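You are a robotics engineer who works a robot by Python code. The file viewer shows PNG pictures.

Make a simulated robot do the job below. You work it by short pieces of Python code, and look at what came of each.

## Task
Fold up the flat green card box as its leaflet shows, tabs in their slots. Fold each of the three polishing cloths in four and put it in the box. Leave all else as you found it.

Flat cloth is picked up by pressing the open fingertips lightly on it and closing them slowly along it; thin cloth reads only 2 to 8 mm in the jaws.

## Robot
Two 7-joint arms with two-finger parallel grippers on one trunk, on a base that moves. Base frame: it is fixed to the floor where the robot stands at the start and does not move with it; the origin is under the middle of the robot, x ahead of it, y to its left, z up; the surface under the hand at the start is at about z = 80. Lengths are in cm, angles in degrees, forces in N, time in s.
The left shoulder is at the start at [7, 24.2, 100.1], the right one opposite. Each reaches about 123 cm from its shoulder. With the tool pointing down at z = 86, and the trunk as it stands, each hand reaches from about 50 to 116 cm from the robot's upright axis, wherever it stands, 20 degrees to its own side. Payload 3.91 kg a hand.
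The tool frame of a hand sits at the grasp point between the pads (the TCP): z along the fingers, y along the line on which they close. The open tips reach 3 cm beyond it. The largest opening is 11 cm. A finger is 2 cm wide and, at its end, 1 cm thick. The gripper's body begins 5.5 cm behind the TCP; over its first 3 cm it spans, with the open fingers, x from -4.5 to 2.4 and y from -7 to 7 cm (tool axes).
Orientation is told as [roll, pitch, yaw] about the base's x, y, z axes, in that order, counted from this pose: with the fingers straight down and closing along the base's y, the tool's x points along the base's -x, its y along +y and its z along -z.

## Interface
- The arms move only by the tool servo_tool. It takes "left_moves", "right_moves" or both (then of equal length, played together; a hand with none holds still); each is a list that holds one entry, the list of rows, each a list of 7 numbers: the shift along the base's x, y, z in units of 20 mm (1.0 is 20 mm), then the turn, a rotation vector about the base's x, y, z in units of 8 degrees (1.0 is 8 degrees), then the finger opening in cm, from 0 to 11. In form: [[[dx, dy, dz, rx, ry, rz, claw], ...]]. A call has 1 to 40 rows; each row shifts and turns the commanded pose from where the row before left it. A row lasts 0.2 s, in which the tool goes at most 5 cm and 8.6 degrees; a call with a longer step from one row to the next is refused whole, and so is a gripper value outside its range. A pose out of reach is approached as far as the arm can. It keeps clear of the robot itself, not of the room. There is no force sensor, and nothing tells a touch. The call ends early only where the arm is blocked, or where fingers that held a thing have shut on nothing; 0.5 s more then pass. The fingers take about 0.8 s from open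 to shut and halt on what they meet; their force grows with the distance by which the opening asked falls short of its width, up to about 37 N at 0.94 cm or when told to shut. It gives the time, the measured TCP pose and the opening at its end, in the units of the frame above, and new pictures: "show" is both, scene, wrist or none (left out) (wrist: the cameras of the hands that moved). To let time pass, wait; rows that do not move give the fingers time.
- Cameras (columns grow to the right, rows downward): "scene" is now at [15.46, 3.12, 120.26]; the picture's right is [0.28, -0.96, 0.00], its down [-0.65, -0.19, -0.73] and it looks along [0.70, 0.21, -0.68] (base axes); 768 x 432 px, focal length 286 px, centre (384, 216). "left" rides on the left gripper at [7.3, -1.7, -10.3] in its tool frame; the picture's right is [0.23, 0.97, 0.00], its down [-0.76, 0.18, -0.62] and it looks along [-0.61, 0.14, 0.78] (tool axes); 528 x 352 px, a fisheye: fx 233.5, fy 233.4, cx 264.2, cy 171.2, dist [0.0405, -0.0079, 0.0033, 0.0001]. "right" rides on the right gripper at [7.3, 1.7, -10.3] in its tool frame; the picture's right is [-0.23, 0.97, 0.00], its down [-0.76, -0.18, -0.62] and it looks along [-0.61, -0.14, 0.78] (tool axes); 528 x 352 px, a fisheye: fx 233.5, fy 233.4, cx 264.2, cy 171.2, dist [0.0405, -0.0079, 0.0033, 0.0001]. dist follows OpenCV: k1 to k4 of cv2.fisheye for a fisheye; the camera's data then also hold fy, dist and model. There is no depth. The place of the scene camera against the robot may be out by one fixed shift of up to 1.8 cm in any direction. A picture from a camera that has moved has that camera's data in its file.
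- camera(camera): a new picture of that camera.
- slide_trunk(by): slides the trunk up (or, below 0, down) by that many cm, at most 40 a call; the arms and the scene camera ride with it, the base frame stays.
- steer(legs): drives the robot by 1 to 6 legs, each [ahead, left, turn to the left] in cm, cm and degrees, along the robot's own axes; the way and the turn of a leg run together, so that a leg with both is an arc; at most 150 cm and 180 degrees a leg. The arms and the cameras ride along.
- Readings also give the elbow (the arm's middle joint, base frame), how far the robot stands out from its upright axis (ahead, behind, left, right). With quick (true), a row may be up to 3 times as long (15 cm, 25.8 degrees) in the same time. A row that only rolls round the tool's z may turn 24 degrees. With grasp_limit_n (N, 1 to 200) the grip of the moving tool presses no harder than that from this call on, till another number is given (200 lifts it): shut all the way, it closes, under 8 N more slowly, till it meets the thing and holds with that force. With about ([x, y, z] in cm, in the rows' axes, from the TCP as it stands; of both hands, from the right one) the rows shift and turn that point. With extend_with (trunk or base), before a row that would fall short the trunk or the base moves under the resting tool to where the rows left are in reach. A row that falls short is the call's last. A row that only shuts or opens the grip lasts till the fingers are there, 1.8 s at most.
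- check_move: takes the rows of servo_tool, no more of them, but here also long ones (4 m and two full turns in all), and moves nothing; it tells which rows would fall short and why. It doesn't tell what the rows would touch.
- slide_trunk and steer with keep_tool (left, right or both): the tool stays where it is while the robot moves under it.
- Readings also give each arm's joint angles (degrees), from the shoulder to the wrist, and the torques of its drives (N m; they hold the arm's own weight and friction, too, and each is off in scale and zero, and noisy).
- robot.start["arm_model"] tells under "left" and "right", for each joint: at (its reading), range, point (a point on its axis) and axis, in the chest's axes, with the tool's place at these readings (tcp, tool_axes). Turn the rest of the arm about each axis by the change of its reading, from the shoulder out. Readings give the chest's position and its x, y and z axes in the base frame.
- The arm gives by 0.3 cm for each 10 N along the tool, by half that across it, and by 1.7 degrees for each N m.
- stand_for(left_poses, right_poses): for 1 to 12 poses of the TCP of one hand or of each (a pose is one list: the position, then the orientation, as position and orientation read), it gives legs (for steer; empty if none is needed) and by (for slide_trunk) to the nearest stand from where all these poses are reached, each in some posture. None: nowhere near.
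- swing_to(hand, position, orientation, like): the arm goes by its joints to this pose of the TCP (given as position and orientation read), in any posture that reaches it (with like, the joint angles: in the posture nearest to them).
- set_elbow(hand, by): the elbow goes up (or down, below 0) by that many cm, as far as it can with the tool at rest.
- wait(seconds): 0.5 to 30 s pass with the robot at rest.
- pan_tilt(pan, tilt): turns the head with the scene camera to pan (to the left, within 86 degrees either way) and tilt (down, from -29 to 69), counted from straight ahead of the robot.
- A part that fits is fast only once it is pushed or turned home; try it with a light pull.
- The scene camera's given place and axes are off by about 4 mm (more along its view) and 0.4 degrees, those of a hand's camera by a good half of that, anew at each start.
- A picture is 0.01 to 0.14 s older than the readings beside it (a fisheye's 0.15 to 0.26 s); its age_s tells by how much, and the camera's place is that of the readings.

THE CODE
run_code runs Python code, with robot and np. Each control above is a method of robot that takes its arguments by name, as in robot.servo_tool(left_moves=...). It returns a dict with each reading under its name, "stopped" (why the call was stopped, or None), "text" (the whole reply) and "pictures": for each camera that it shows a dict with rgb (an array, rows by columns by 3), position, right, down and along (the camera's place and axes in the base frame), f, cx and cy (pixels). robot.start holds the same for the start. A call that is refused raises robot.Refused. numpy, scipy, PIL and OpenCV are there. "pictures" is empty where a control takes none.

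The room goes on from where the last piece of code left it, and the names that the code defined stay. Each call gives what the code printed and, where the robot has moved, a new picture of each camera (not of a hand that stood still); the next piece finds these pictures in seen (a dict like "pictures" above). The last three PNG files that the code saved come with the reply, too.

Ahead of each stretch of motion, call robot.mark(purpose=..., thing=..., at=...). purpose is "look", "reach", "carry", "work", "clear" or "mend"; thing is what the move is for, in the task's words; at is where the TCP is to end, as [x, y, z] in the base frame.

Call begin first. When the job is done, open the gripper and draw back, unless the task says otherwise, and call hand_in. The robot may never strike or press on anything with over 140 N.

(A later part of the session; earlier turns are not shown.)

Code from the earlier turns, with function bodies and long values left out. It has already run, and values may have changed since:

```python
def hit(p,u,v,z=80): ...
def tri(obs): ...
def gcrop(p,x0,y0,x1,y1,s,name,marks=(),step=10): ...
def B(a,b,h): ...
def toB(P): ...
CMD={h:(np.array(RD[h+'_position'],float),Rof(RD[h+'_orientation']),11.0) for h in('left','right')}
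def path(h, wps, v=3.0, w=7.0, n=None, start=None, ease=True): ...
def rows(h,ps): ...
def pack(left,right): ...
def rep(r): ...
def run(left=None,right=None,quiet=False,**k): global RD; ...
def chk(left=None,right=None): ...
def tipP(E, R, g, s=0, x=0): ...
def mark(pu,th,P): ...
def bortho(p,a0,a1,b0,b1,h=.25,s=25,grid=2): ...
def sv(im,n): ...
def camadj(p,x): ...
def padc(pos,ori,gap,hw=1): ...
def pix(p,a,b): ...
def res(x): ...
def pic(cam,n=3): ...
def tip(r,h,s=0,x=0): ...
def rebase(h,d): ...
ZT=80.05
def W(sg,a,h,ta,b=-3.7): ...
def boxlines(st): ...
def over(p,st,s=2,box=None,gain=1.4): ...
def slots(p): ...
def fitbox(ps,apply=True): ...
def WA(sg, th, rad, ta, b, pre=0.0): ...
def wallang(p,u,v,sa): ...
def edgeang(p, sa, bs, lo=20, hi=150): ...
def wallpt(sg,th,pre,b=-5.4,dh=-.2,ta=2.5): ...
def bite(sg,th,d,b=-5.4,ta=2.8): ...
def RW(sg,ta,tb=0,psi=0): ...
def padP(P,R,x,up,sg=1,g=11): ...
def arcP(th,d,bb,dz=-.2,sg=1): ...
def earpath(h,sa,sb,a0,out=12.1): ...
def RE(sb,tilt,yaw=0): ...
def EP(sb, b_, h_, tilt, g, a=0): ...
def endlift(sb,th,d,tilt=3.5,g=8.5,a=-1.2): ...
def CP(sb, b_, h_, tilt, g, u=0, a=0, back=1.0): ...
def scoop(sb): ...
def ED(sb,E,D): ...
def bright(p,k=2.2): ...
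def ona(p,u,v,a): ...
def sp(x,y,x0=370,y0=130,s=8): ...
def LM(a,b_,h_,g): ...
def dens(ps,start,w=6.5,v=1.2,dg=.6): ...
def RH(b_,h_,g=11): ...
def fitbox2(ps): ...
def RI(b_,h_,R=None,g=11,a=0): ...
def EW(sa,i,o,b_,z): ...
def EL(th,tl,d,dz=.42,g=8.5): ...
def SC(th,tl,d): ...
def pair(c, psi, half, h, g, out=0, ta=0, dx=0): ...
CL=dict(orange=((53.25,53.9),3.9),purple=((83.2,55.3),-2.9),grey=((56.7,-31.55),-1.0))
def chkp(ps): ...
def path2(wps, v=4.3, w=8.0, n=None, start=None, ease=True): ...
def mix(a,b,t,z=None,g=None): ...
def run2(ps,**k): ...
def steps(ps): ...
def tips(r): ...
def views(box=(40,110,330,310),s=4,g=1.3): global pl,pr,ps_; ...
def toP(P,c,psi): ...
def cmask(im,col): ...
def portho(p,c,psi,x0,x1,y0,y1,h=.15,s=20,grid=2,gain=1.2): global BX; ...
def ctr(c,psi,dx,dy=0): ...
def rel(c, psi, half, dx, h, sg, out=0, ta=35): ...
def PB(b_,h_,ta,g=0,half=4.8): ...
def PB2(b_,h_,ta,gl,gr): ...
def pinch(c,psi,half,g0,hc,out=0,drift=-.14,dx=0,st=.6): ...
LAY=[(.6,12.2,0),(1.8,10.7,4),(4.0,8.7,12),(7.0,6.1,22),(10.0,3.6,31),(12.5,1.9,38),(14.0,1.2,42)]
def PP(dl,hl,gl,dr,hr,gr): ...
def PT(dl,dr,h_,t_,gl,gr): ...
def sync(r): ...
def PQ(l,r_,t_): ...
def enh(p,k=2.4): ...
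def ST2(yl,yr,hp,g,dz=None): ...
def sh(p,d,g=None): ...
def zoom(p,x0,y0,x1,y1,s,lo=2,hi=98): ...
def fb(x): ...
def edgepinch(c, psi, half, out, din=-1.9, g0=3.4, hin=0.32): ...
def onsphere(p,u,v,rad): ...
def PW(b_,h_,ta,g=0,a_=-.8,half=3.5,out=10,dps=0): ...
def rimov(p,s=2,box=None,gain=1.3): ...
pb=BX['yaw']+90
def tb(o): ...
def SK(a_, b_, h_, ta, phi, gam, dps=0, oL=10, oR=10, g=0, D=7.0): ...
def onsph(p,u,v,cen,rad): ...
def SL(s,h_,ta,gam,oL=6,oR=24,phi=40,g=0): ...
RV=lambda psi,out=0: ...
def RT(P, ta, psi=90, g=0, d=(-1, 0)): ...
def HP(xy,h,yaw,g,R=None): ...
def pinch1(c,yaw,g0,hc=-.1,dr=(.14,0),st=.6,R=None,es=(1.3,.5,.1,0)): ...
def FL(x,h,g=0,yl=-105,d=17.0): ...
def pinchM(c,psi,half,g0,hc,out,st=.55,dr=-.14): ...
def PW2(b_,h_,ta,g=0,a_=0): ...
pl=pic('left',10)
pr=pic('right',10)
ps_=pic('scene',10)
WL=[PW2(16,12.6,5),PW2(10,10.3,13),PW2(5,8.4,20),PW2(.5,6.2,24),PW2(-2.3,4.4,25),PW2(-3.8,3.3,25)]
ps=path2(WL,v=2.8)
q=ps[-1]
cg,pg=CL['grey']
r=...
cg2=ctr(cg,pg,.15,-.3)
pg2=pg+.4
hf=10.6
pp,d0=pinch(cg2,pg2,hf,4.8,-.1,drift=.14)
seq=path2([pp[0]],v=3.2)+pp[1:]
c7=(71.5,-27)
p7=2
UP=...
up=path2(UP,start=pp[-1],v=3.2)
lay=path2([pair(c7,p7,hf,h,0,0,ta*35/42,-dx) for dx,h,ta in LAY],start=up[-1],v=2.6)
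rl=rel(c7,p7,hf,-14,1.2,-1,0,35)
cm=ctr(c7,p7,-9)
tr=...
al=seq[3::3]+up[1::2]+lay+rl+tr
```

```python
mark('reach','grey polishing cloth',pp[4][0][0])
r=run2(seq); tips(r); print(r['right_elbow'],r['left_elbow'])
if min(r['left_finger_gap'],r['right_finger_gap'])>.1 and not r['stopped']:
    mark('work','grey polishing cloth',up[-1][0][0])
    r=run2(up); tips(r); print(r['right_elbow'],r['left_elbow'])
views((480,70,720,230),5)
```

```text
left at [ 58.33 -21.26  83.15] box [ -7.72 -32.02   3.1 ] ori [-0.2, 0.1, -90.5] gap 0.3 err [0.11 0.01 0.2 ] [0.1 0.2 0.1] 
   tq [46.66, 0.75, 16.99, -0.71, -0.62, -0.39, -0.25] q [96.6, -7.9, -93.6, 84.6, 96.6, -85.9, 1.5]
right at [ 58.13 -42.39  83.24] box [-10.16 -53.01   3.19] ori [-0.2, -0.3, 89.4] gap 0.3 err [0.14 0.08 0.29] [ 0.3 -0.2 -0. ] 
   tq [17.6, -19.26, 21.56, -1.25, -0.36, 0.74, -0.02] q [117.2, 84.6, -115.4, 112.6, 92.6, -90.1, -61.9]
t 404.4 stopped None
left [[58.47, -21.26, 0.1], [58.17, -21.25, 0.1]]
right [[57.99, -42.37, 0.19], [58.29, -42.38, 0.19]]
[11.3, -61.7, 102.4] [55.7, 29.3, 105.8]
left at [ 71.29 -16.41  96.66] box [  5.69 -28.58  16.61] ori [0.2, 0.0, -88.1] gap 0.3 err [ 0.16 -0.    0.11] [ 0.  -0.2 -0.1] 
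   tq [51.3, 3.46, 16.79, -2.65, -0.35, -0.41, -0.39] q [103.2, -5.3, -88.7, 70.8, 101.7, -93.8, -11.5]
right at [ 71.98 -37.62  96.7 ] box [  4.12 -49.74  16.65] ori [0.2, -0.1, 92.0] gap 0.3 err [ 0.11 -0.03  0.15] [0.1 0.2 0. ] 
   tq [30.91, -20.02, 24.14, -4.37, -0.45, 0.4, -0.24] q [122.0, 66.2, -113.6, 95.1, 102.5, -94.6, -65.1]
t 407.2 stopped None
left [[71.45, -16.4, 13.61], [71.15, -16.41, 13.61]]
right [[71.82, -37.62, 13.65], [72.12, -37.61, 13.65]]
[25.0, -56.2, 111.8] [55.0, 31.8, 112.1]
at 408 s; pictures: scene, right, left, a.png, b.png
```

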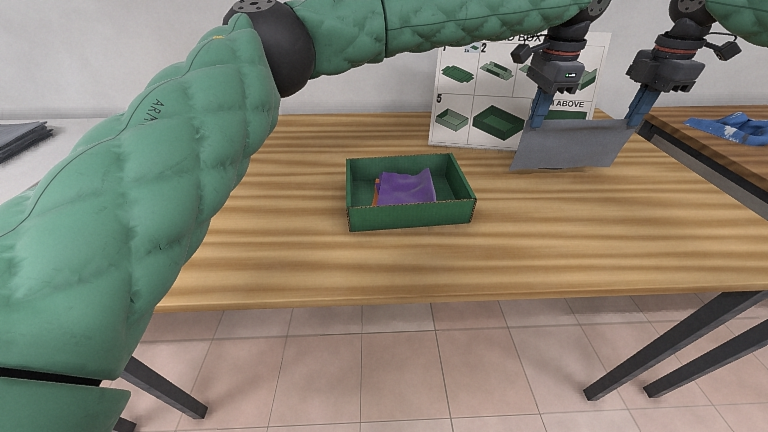

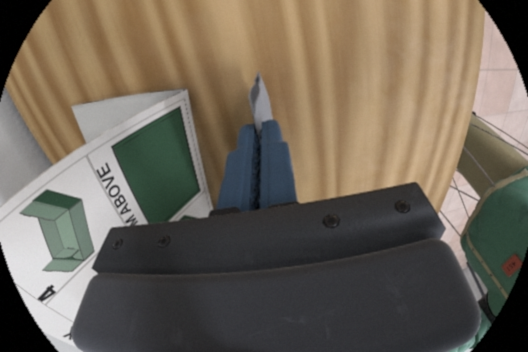

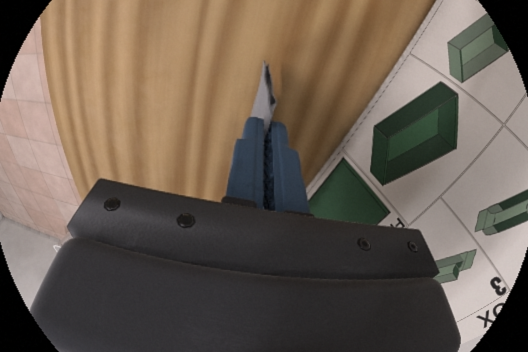

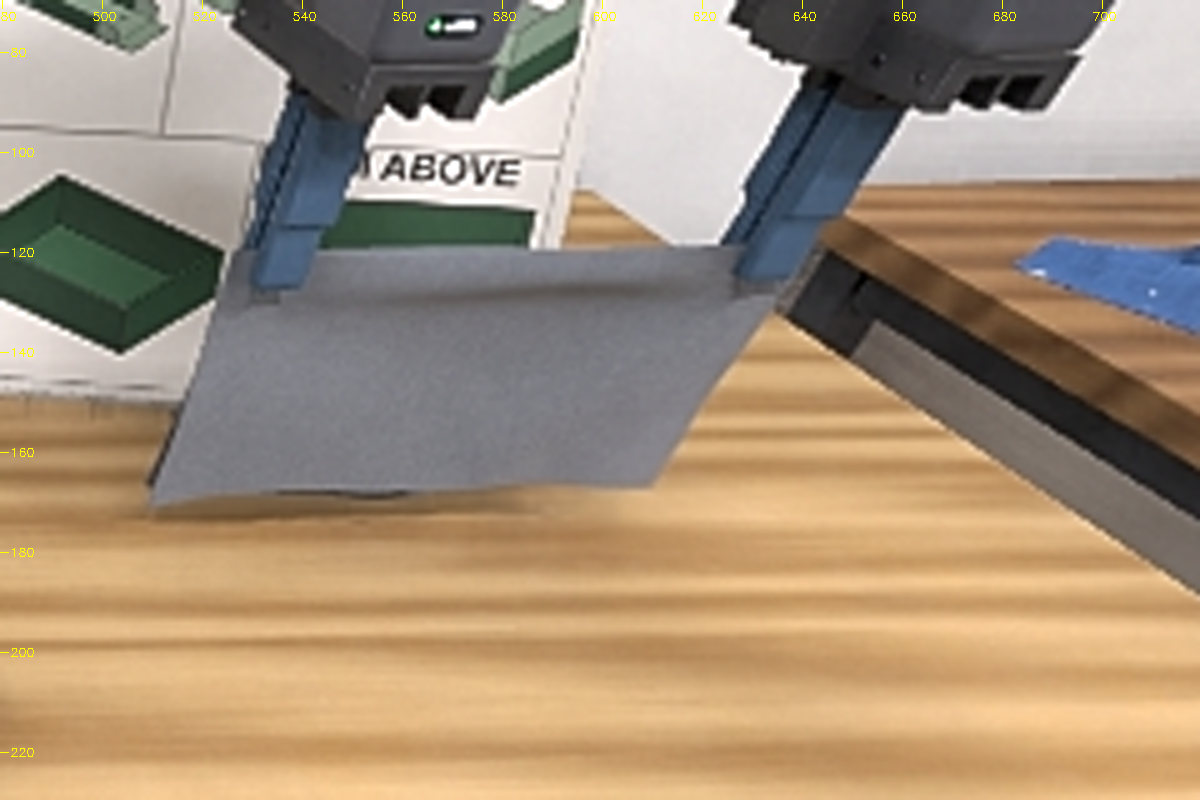

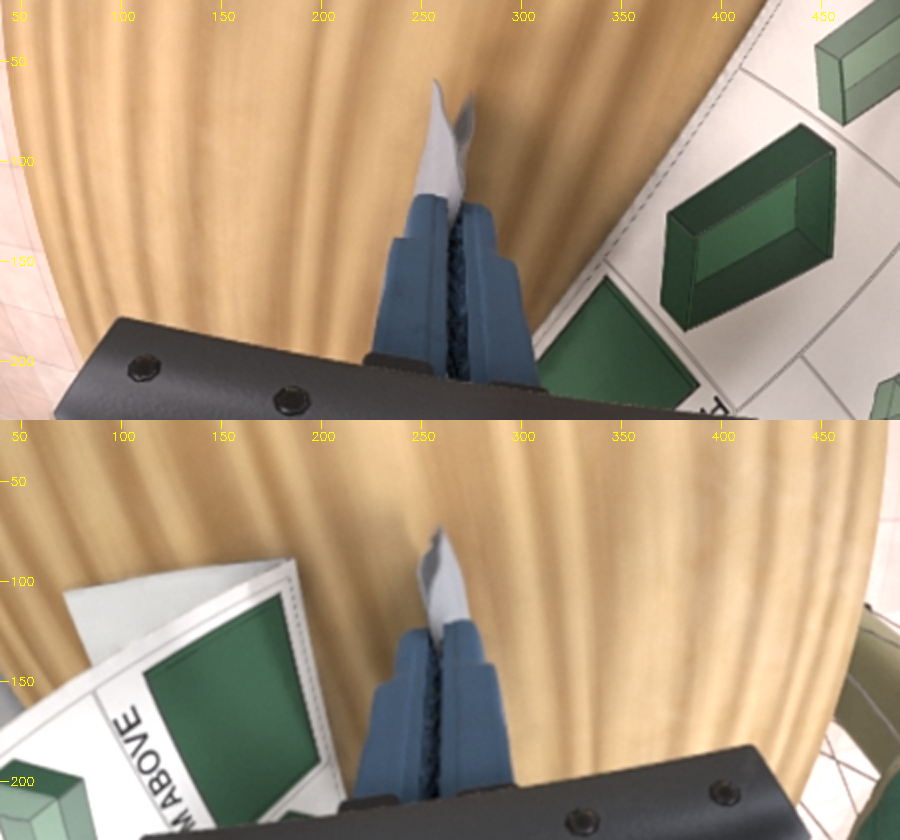

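```python
mark('work','grey polishing cloth',lay[-1][0][0]); r=run2(lay+rl,quiet=True); print(r['right_elbow'],r['left_elbow'])
if not r['stopped'] and r['left_elbow'][2]>97:
    mark('reach','grey polishing cloth',tr[-1][0][0]); r=run2(tr+[tr[-1]]); print(r['right_elbow'],r['left_elbow'])
views((480,120,720,260),5)
sv(np.hstack([portho(q,cm,p7,-9,9,-15,15,h=.35,s=20) for q in (pl,pr,ps_)]),'c.png')
```

```text
[-0.3, -62.1, 96.5] [53.6, 30.09, 116.3]
t: 414.6
left_position: [56.64, -26.28, 90.94]
left_orientation: [1.7, -3.2, -8.4]
left_finger_gap: 6.5
left_joint angles: [102.5, -13.6, -90.7, 79.5, 98.8, -89.7, 84.6]
left_joint torques: [45.27, 4.83, 17.34, -1.79, -0.5, -0.21, -0.34]
left_elbow: [53.4, 23.99, 111.1]
right_position: [67.35, -28.46, 90.87]
right_orientation: [-1.0, -2.6, 171.1]
right_finger_gap: 6.28
right_joint angles: [117.8, 66.3, -112.8, 106.7, 103.2, -90.7, -132.8]
right_joint torques: [29.08, -17.48, 24.3, -4.13, -0.33, 0.78, 0.02]
right_elbow: [25.7, -56.3, 110.3]
left joints allow a turn about the tool's z of: [250.0, -90.0]
right joints allow a turn about the tool's z of: [310.0, -40.0]
trunk travel left (down, up): [-44.4, 49.6]
robot x, y, heading: [-3.71, 15.89, -0.0]
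stands out: [82.0, 27.0, 32.0, 82.0]
chest position: [-3.15, 15.49, 99.87]
chest axes: [[1.0, 0.001, -0.0088], [-0.001, 1.0, 0.0062], [0.0089, -0.0061, 0.9999]]
head pan, tilt: [0.0, 42.0]
stopped in row 15 (left hand): the arm was blocked (arm near the other arm); the commanded pose is now the measured one
left at [ 56.64 -26.28  90.94] box [ -9.93 -36.83  10.89] ori [1.7, -3.2, -8.4] gap 6.5 err [-1.06  1.2   0.9 ] [  1.7   0.7 -10.3] 
   tq [45.27, 4.83, 17.34, -1.79, -0.5, -0.21, -0.34] q [102.5, -13.6, -90.7, 79.5, 98.8, -89.7, 84.6]
right at [ 67.35 -28.46  90.87] box [  0.49 -40.14  10.82] ori [-1.0, -2.6, 171.1] gap 6.28 err [ 0.04 -1.31  0.83] [  0.9  -1.5 -11. ] 
   tq [29.08, -17.48, 24.3, -4.13, -0.33, 0.78, 0.02] q [117.8, 66.3, -112.8, 106.7, 103.2, -90.7, -132.8]
t 414.6 stopped stopped in row 15 (left hand): the arm was blocked (arm near the other arm); the commanded pose is now the measured one
[25.7, -56.3, 110.3] [53.4, 23.99, 111.1]
at 415 s; pictures: scene, right, left, a.png, b.png, c.png
```

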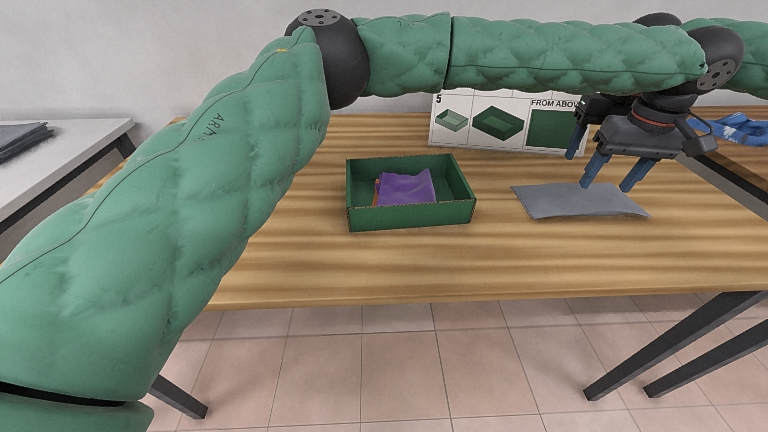

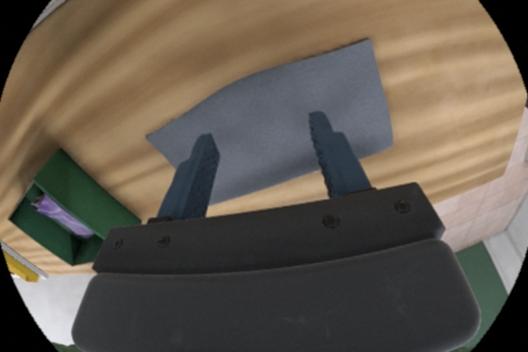

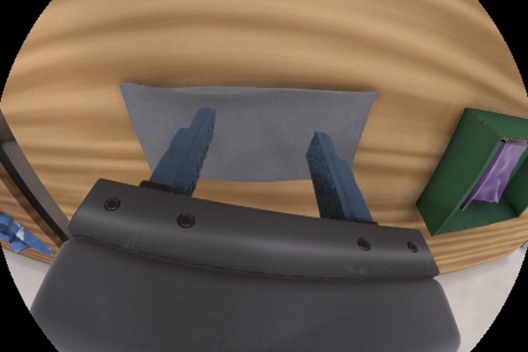

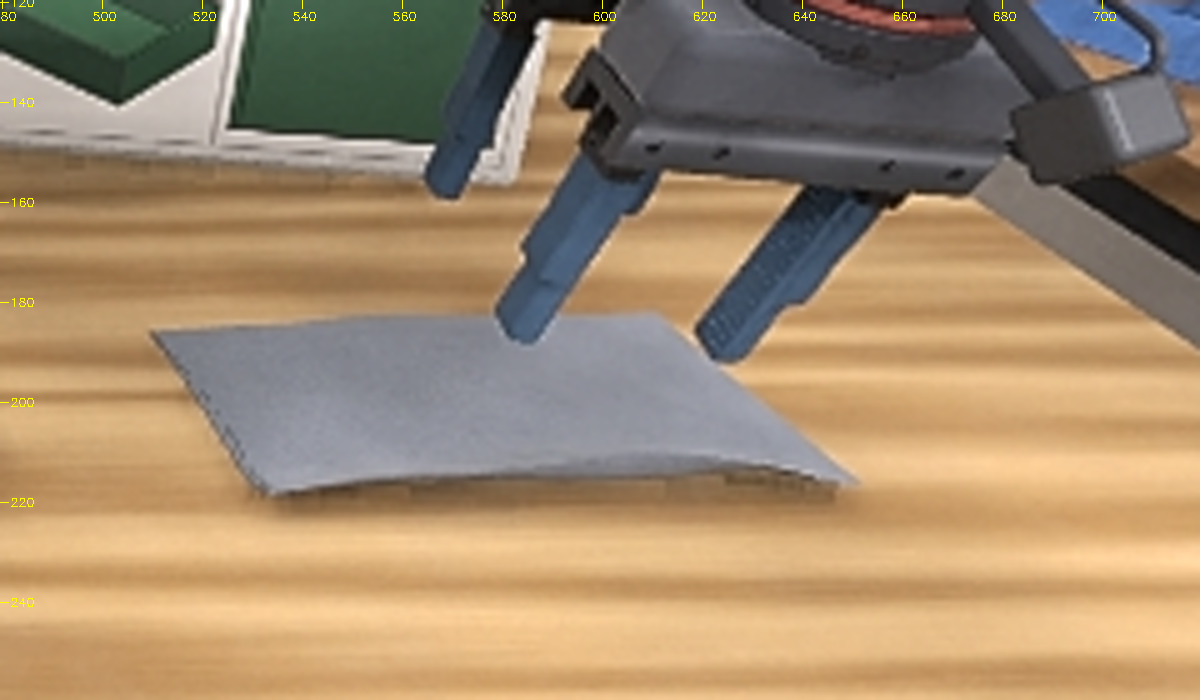

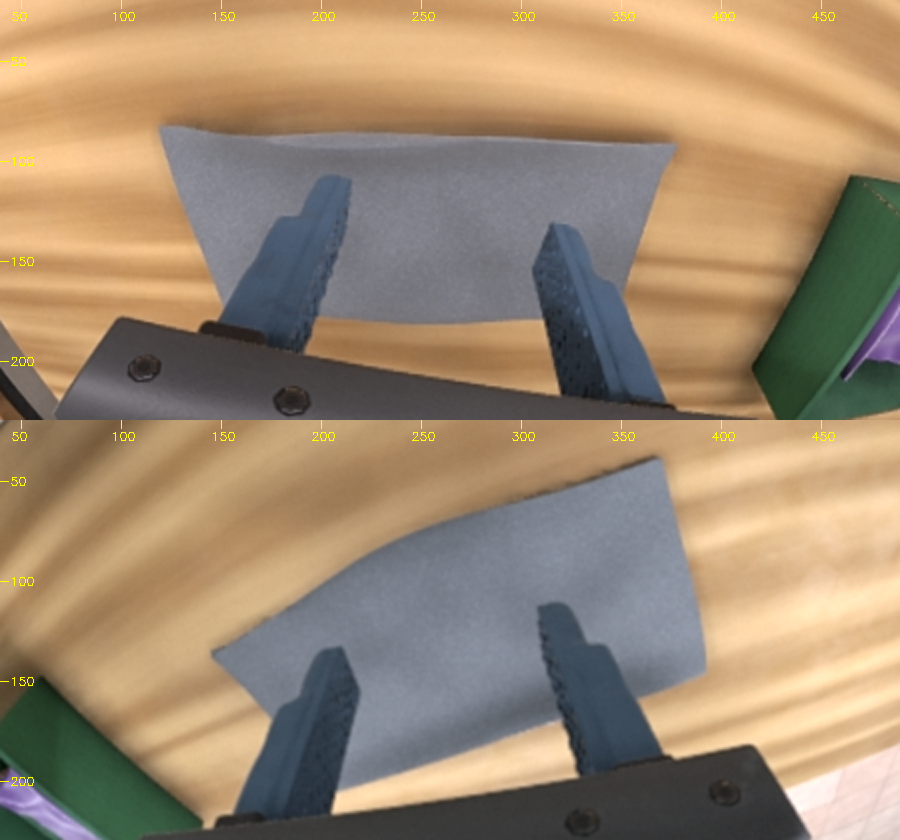

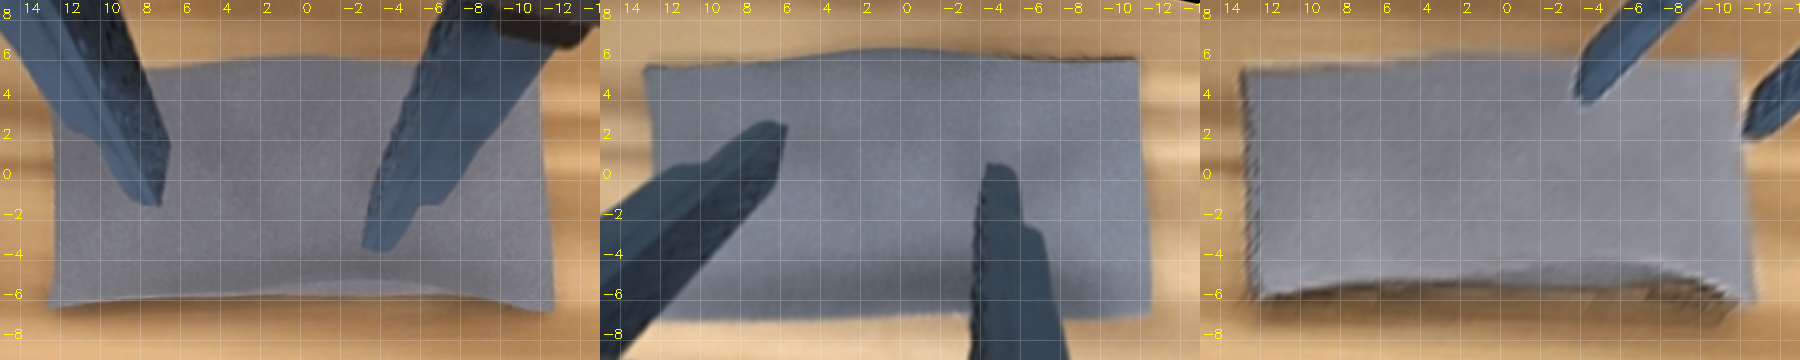

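```python
sync(r)
for hf_,o_ in((4.4,4),(4.4,8),(4.4,12),(4.8,6)):
    t=path2([pair(cm,p7+90,hf_,2.7,6.4,o_),pair(cm,p7+90,hf_,0,6.4,o_)],v=2.6); print(hf_,o_,end=' '); chkp(t)
def wrist(p): return p[0]-19*p[1][:,2]
def gapw(l,rr,el):
    a,b,c_=wrist(rr),np.array(el),wrist(l); u=(b-a)/np.linalg.norm(b-a); v=c_-a; return np.round([np.linalg.norm(v),np.linalg.norm(v-u*(u@v))],1)
print(gapw(CMD['left'],CMD['right'],r['right_elbow']))
q=PW2(-3.8,3.3,25); print(gapw(*q,[43.3,-43.6,107.4])); q=PW(-9,10,-17); print(gapw(*q,[45,-33.2,123.2]))
```

```text
4.4 4 left hand would fall short: row 2, 3 (row 2: the arm would meet the other arm; short by 1.9 cm and 3.0 degrees; another posture of the arm reaches the last pose; with extend_with the robot looks for a place from which the rows are in reach)
right hand would fall short: row 2, 3 (row 2: the arm would meet the other arm; short by 0.9 cm and 2.0 degrees; the last pose is in reach with the trunk moved by -5.0 cm; with extend_with the robot looks for a place from which the rows are in reach)
4.4 8 every row is in reach
4.4 12 every row is in reach
4.8 6 every row is in reach
[12.8  8.7]
[11.9  9.4]
[14.6 12.1]
at 415 s; pictures: scene
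```

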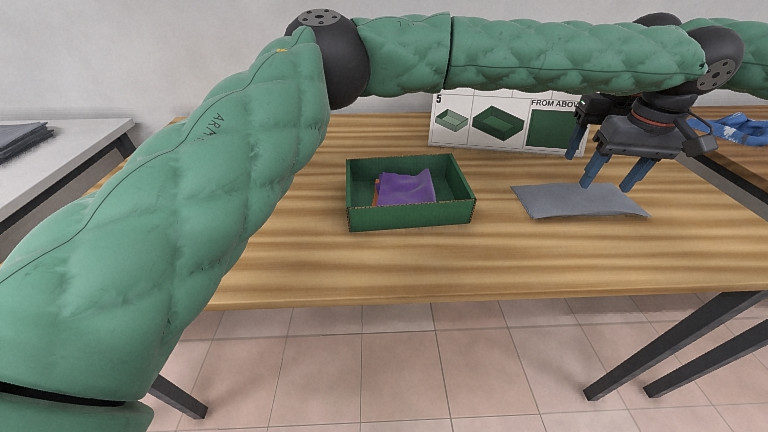

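```python
pl=pic('left',6); pr=pic('right',6); ps_=pic('scene',8)
Cn={'NR':[(pl,119,82.5),(pr,392.5,145),(ps_,651.5,216.5)],'NL':[(pl,377.5,91.5),(ps_,532,218.5)],'FR':[(pr,371,38),(ps_,611,182)],'FL':[(pr,145,136.5),(ps_,509.3,186)]}
for k,o in Cn.items():
    X,e=tri(o); print(k,np.round(toP(X,cm,p7),2),np.round(np.abs(e).max(),1),np.round(toP(hit(*o[0],ZT+(.35 if k[0]=='F' else .8)),cm,p7),2))
sv(np.hstack([gcrop(bright(pr,1.4),135,25,265,150,6,None),gcrop(bright(pr,1.4),265,25,405,150,6,None)]),'a.png')
sv(np.hstack([bortho(q,-10,10,-13,13,3,24) for q in(pl,pr,ps_)]),'b.png')
```

```text
NR [ -6.54 -12.52   0.47] 1.1 [ -6.78 -12.35   0.8 ]
NL [-6.33 12.51  0.54] 1.6 [-6.58 12.25  0.8 ]
FR [  6.02 -11.96   0.38] 0.6 [  5.97 -12.02   0.35]
FL [ 5.6  12.9   0.21] 0.2 [ 5.63 12.76  0.35]
at 415 s; pictures: a.png, b.png
```

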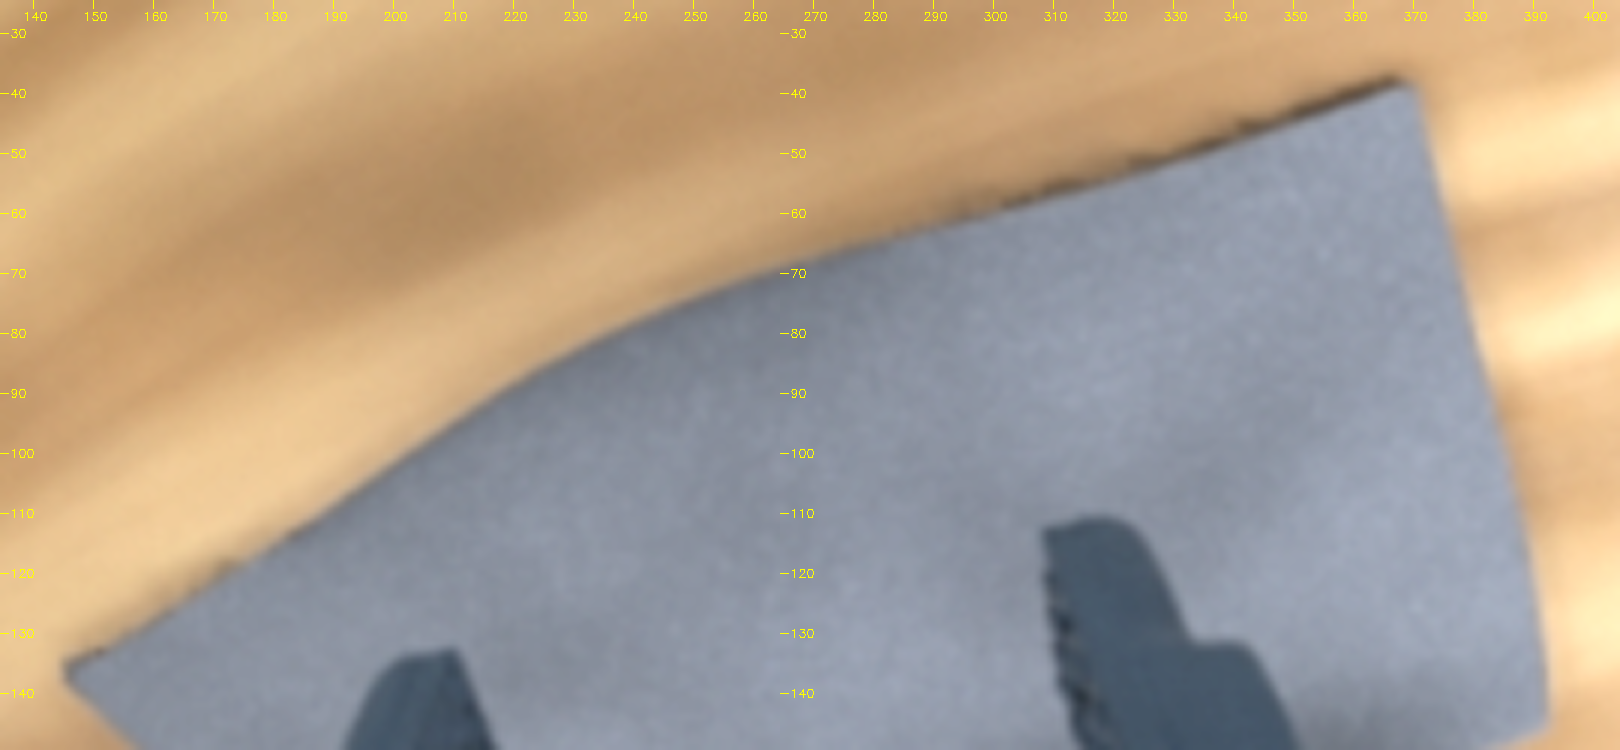

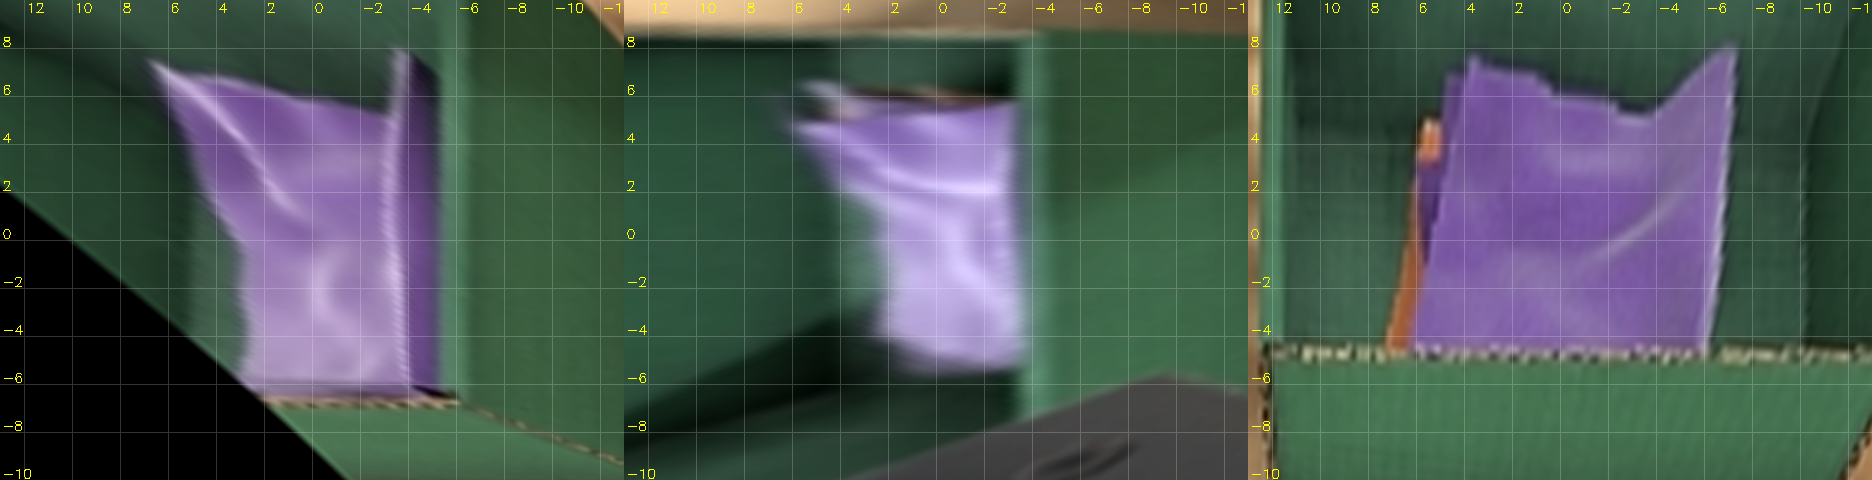

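```python
def PA(c,psi,h,g,ta=0,dx=0,oL=14,oR=4,half=4.2,dh=.2):
    return [pair(c,psi,half,h+dh,g,oL,ta,dx)[0],pair(c,psi,half,h,g,oR,ta,dx)[1]]
c8=ctr(cm,p7,-.3,.23); p8=p7+92.1; g0=6.7; hc=-.04
G=list(np.arange(g0-.55,1.1,-.55))+[0,0,0]
pp=[PA(c8,p8,hc+e,g0) for e in(2.7,1.3,.5,.1,0)]+[PA(ctr(c8,p8,0,.135*(i+1)),p8,hc,float(g)) for i,g in enumerate(G)]
c9=ctr(c8,p8,0,.135*len(G))
seq=path2([pp[0]],v=2.2,w=5)+pp[1:]
def PG(b_,h_,ta,g=0,oL=9,oR=5): return PA(B(0,0,0)[:2],pb,h_,g,ta,b_,oL,oR,4.2,0)
UP=[PA(c9,p8,2.5,0),PA(ctr(c9,p8,1.5),p8,9,0),PA(ctr(c9,p8,7,-1),p8+1,15.5,0),PG(-20,17.5,0,0,12,4.5)]
up=path2(UP,start=pp[-1],v=3.2)
IN=[PG(-13.5,17.3,0,0,10,5),PG(-8.5,14.6,0),PG(-4.5,13,-3),PG(-1.5,11.2,-8),PG(1.8,8,-13),PG(4.3,5.4,-17),PG(5.7,3.9,-18)]
inn=path2(IN,start=up[-1],v=2.6)
print(len(seq),len(up),len(inn)); r_=chkp(seq+up); r_=chkp(seq[::4]+up+inn)
```

```text
22 11 14
every row is in reach
every row is in reach
at 415 s; pictures: scene
```

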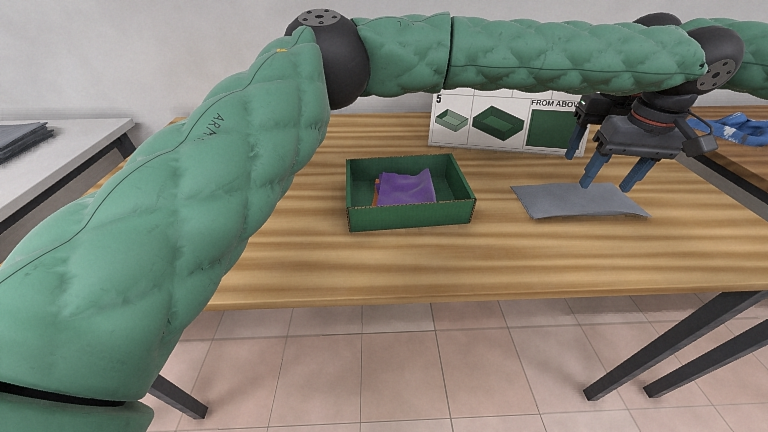

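```python
mark('reach','grey polishing cloth',pp[4][0][0])
r=run2(seq); tips(r); print(r['right_elbow'],r['left_elbow'])
views((480,120,720,260),5)
sv(np.hstack([portho(q,c9,p8-90,-9,9,-13,13,h=.35,s=22) for q in (pl,pr,ps_)]),'c.png')
```

```text
left at [ 55.72 -27.5   83.34] box [-10.97 -37.95   3.29] ori [-0.1, -14.3, 4.0] gap 0.55 err [0.19 0.07 0.22] [-0.1 -0.3 -0.1] 
   tq [38.66, 2.55, 15.1, 0.06, 0.36, -0.1, -0.5] q [101.7, -15.7, -97.7, 83.6, 87.9, -83.4, 103.6]
right at [ 65.02 -26.87  83.35] box [ -1.66 -38.31   3.3 ] ori [-0.1, -3.9, -175.9] gap 1.1 err [0.17 0.03 0.35] [ 0.1 -0.1 -0. ] 
   tq [22.48, -12.47, 19.22, -1.32, 0.08, 0.56, -0.07] q [112.9, 67.0, -114.4, 110.9, 99.0, -86.8, -142.5]
t 419.3 stopped None
left [[56.44, -27.18, 0.38], [56.48, -27.73, 0.38]]
right [[64.86, -27.43, 0.31], [64.78, -26.33, 0.31]]
[26.0, -56.6, 108.0] [53.1, 22.2, 109.8]
at 419 s; pictures: scene, right, left, a.png, b.png, c.png
```

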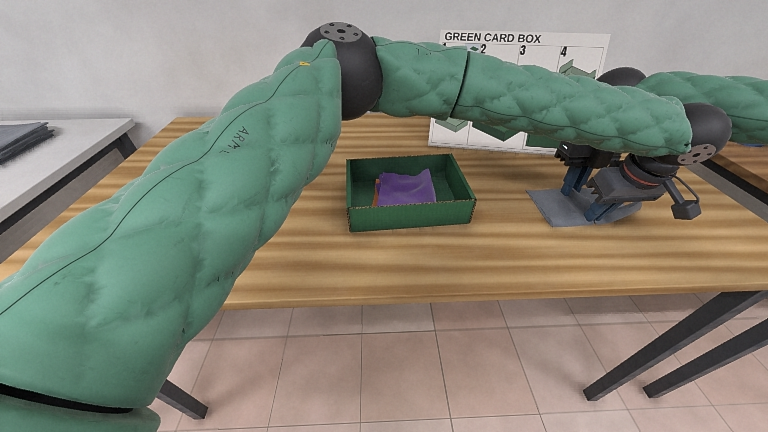

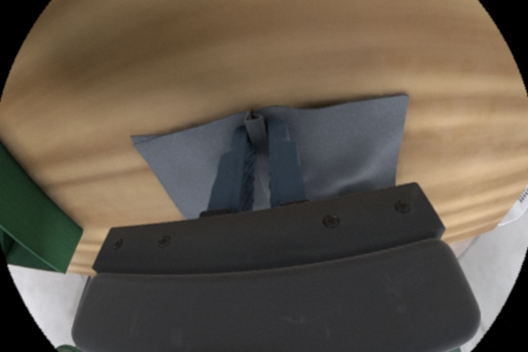

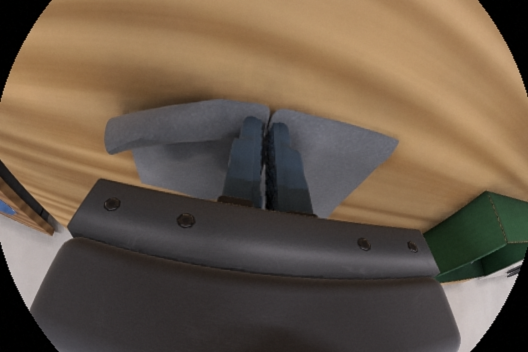

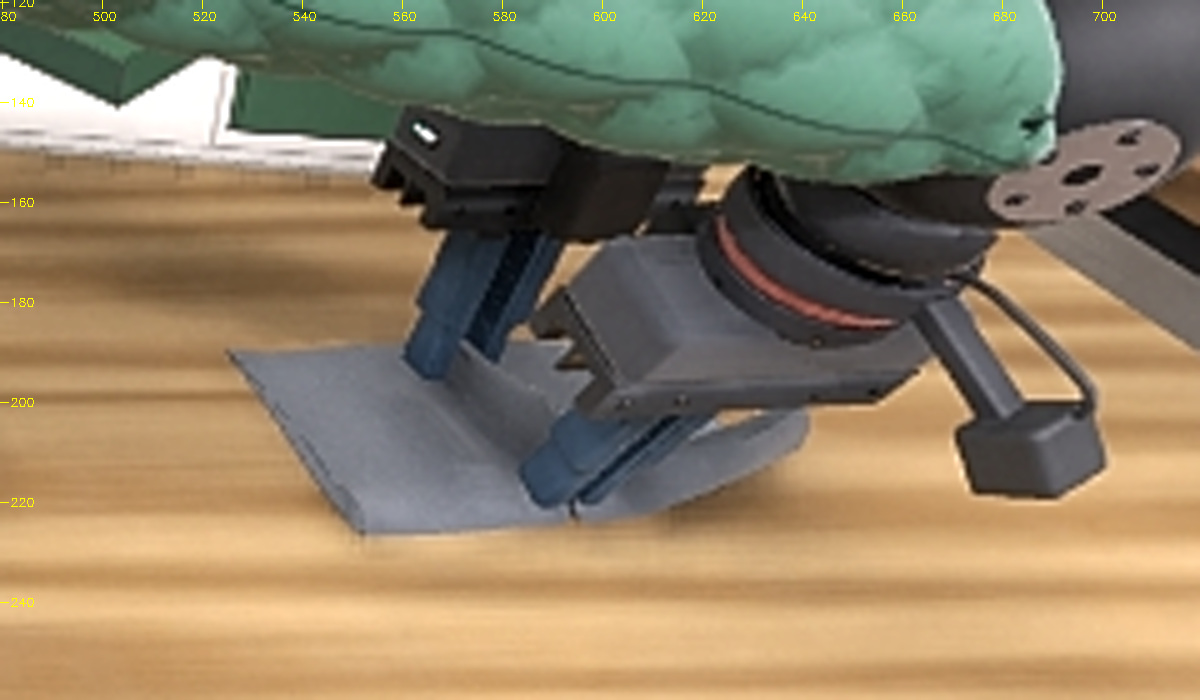

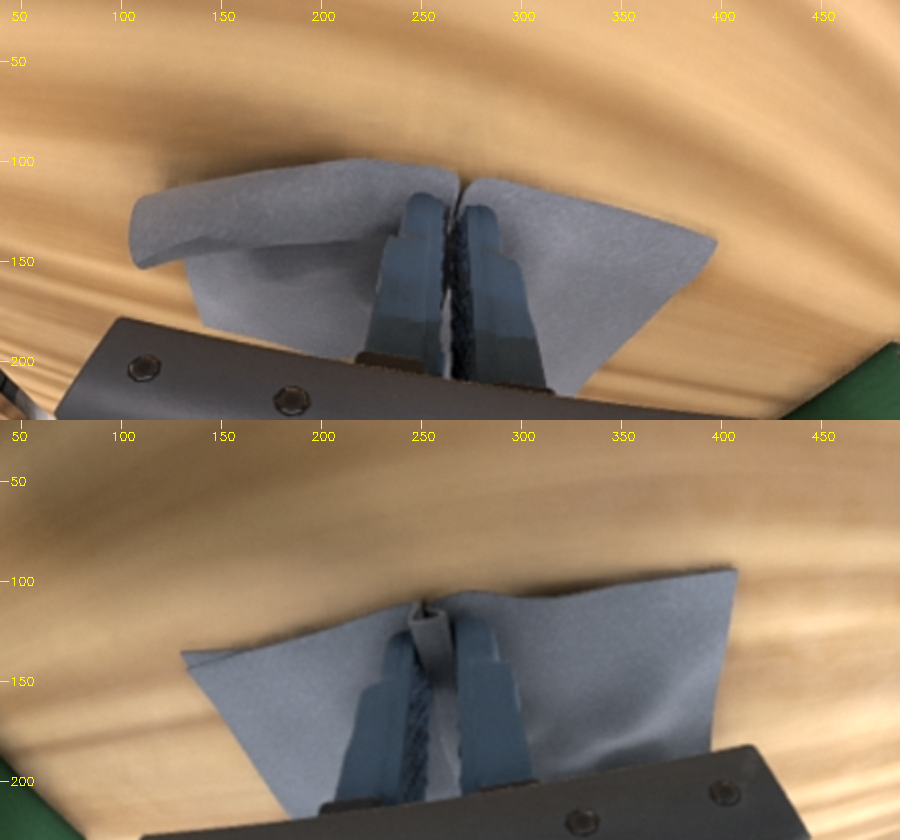

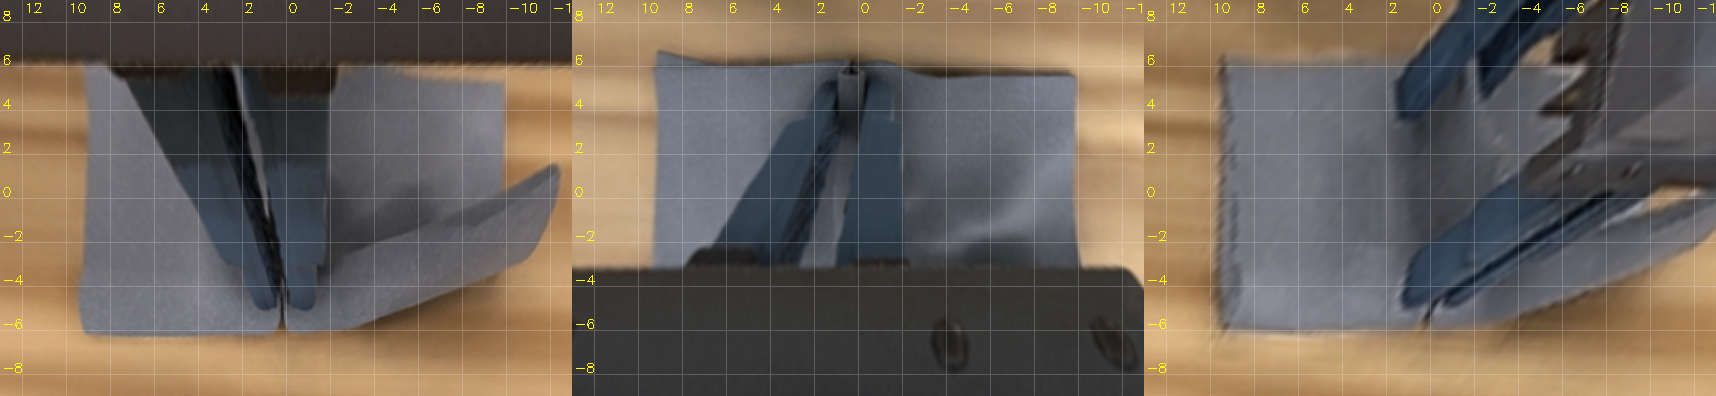

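```python
mark('carry','grey polishing cloth',IN[-1][0][0])
r=run2(up+[up[-1]]); tips(r); print(r['right_elbow'],r['left_elbow'])
views((420,60,600,220),6)
```

```text
left at [ 60.01  -9.09 100.49] box [ -4.75 -20.1   20.44] ori [0.2, -12.0, 5.6] gap 0.33 err [ 0.08 -0.09  0.01] [ 0.2  0.  -0.5] 
   tq [46.73, 4.05, 17.18, -3.06, -0.4, -0.29, -0.31] q [109.5, 4.5, -88.5, 97.2, 97.2, -92.3, 98.3]
right at [ 69.23  -8.08 100.55] box [  4.52 -20.07  20.5 ] ori [-0.1, -4.7, -173.8] gap 1.07 err [ 0.09 -0.06  0.01] [0.1 0.2 0.1] 
   tq [36.97, -10.63, 23.06, -6.0, -0.43, 0.84, -0.07] q [120.0, 47.7, -107.1, 104.4, 113.5, -93.6, -132.2]
t 422.1 stopped None
left [[60.61, -8.85, 17.51], [60.65, -9.18, 17.51]]
right [[69.04, -8.63, 17.51], [68.93, -7.57, 17.51]]
[37.4, -45.7, 118.5] [54.0, 40.9, 118.2]
at 423 s; pictures: scene, right, left, a.png, b.png
```

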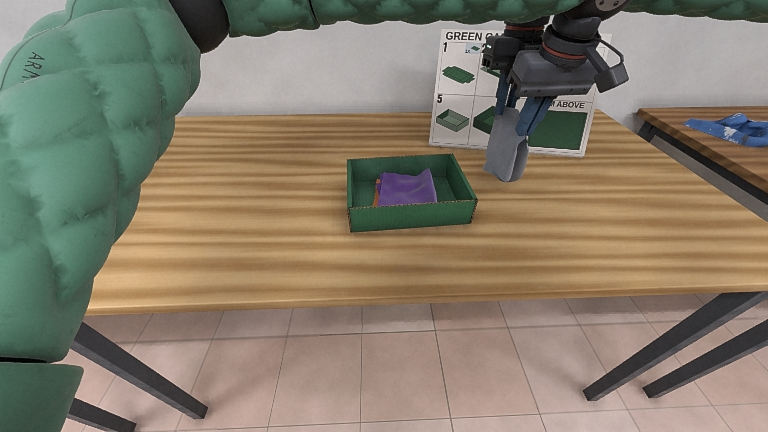

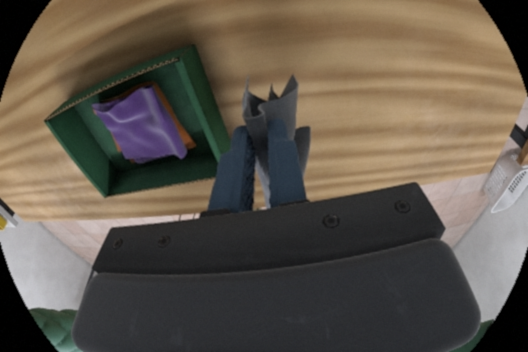

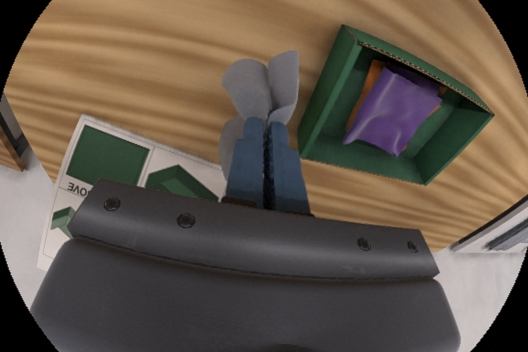

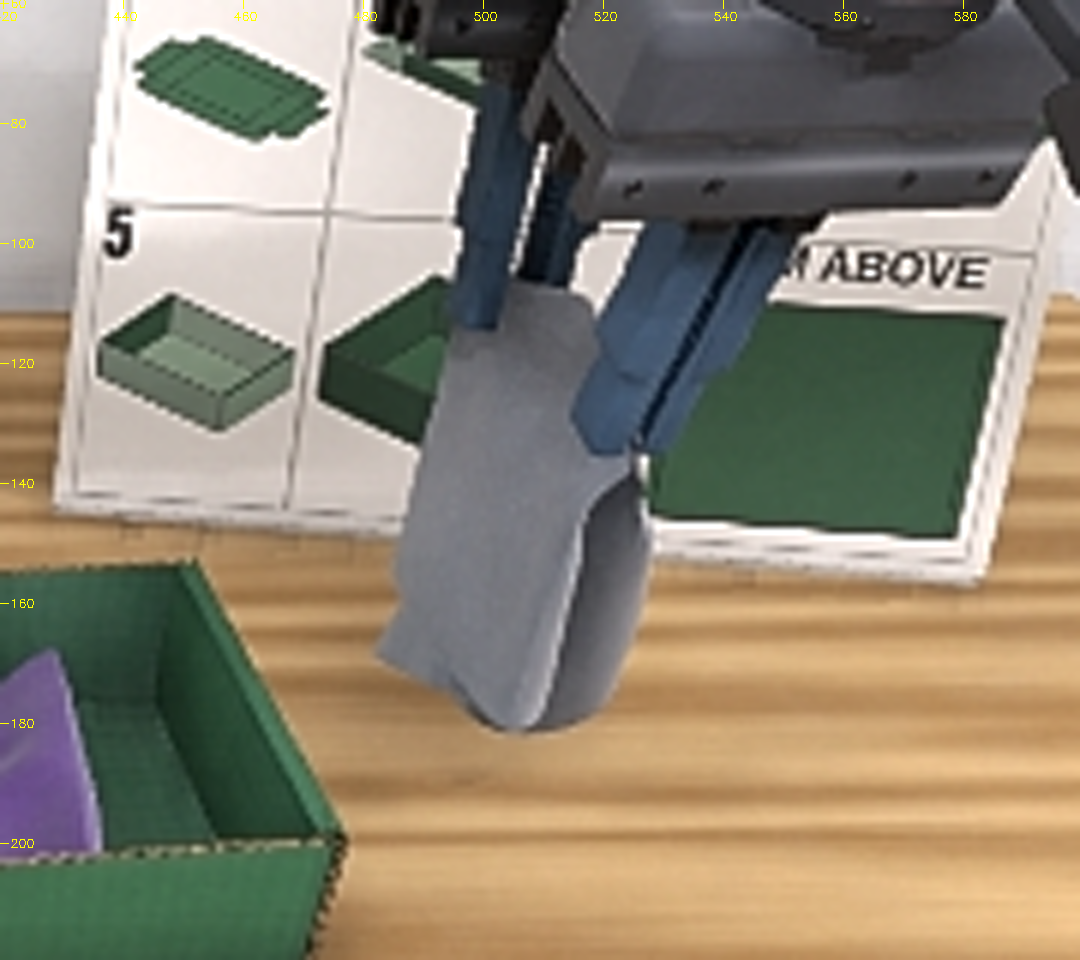

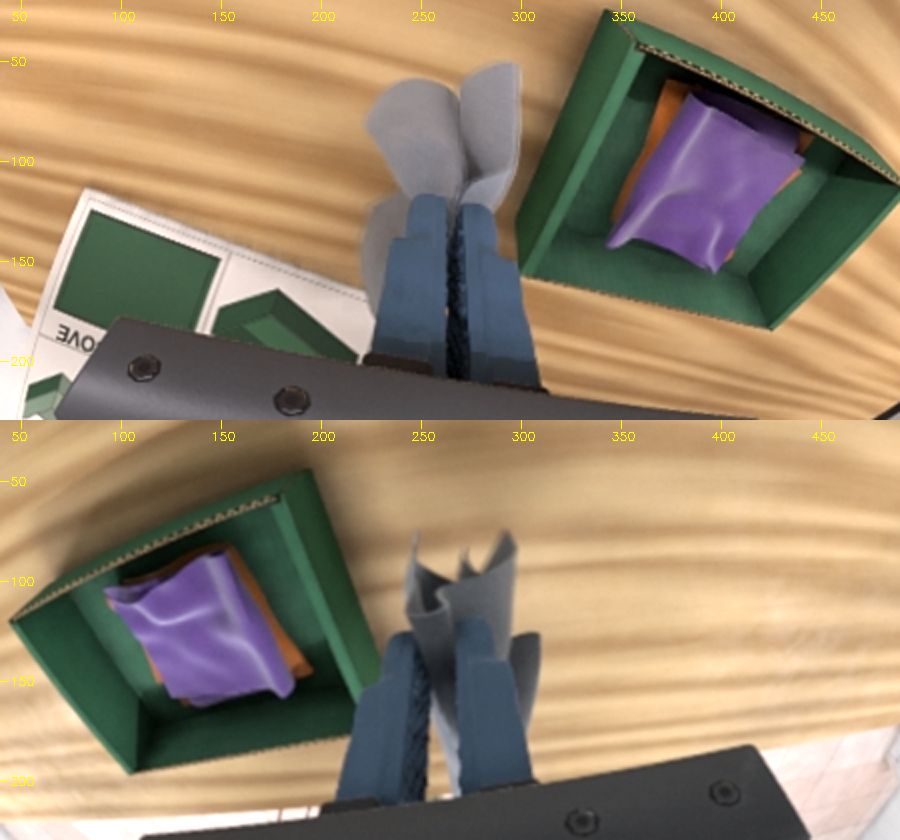

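```python
pl=pic('left',8); pr=pic('right',8); ps_=pic('scene',8)
for k,o in {'fin far':[(pl,343,142.5),(pr,149,86.5),(ps_,427.7,168)],'fin near':[(pl,385,66),(pr,181,158.5)],'purple far top corner':[(pl,397,155),(pr,93,104),(ps_,382,171.7)],
 'grey lead far':[(pr,247,75),(ps_,482,168.7)],'grey lead near':[(pl,298,51),(ps_,506,181.3)],'grey trail':[(pr,294,74),(pl,224,123)]}.items(): print(k,tb(o))
sv(np.hstack([gcrop(bright(pl,1.5),330,40,460,170,7,None),gcrop(bright(pr,1.5),80,60,210,190,7,None)]),'a.png')
sv(np.hstack([bortho(q,-10,10,-13,13,2.7,24) for q in(pl,pr)]),'b.png')
```

```text
fin far (array([ 6. , -6.4,  4.3]), np.float64(0.9))
fin near (array([-6.4, -5.4,  3.1]), np.float64(4.7))
purple far top corner (array([6.5, 4.2, 3.5]), np.float64(1.4))
grey lead far (array([  4. , -18.5,   4.6]), np.float64(1.3))
grey lead near (array([ -7.1, -18.1,   9.1]), np.float64(2.0))
grey trail (array([  4.1, -23.3,   7.5]), np.float64(0.2))
at 423 s; pictures: a.png, b.png
```

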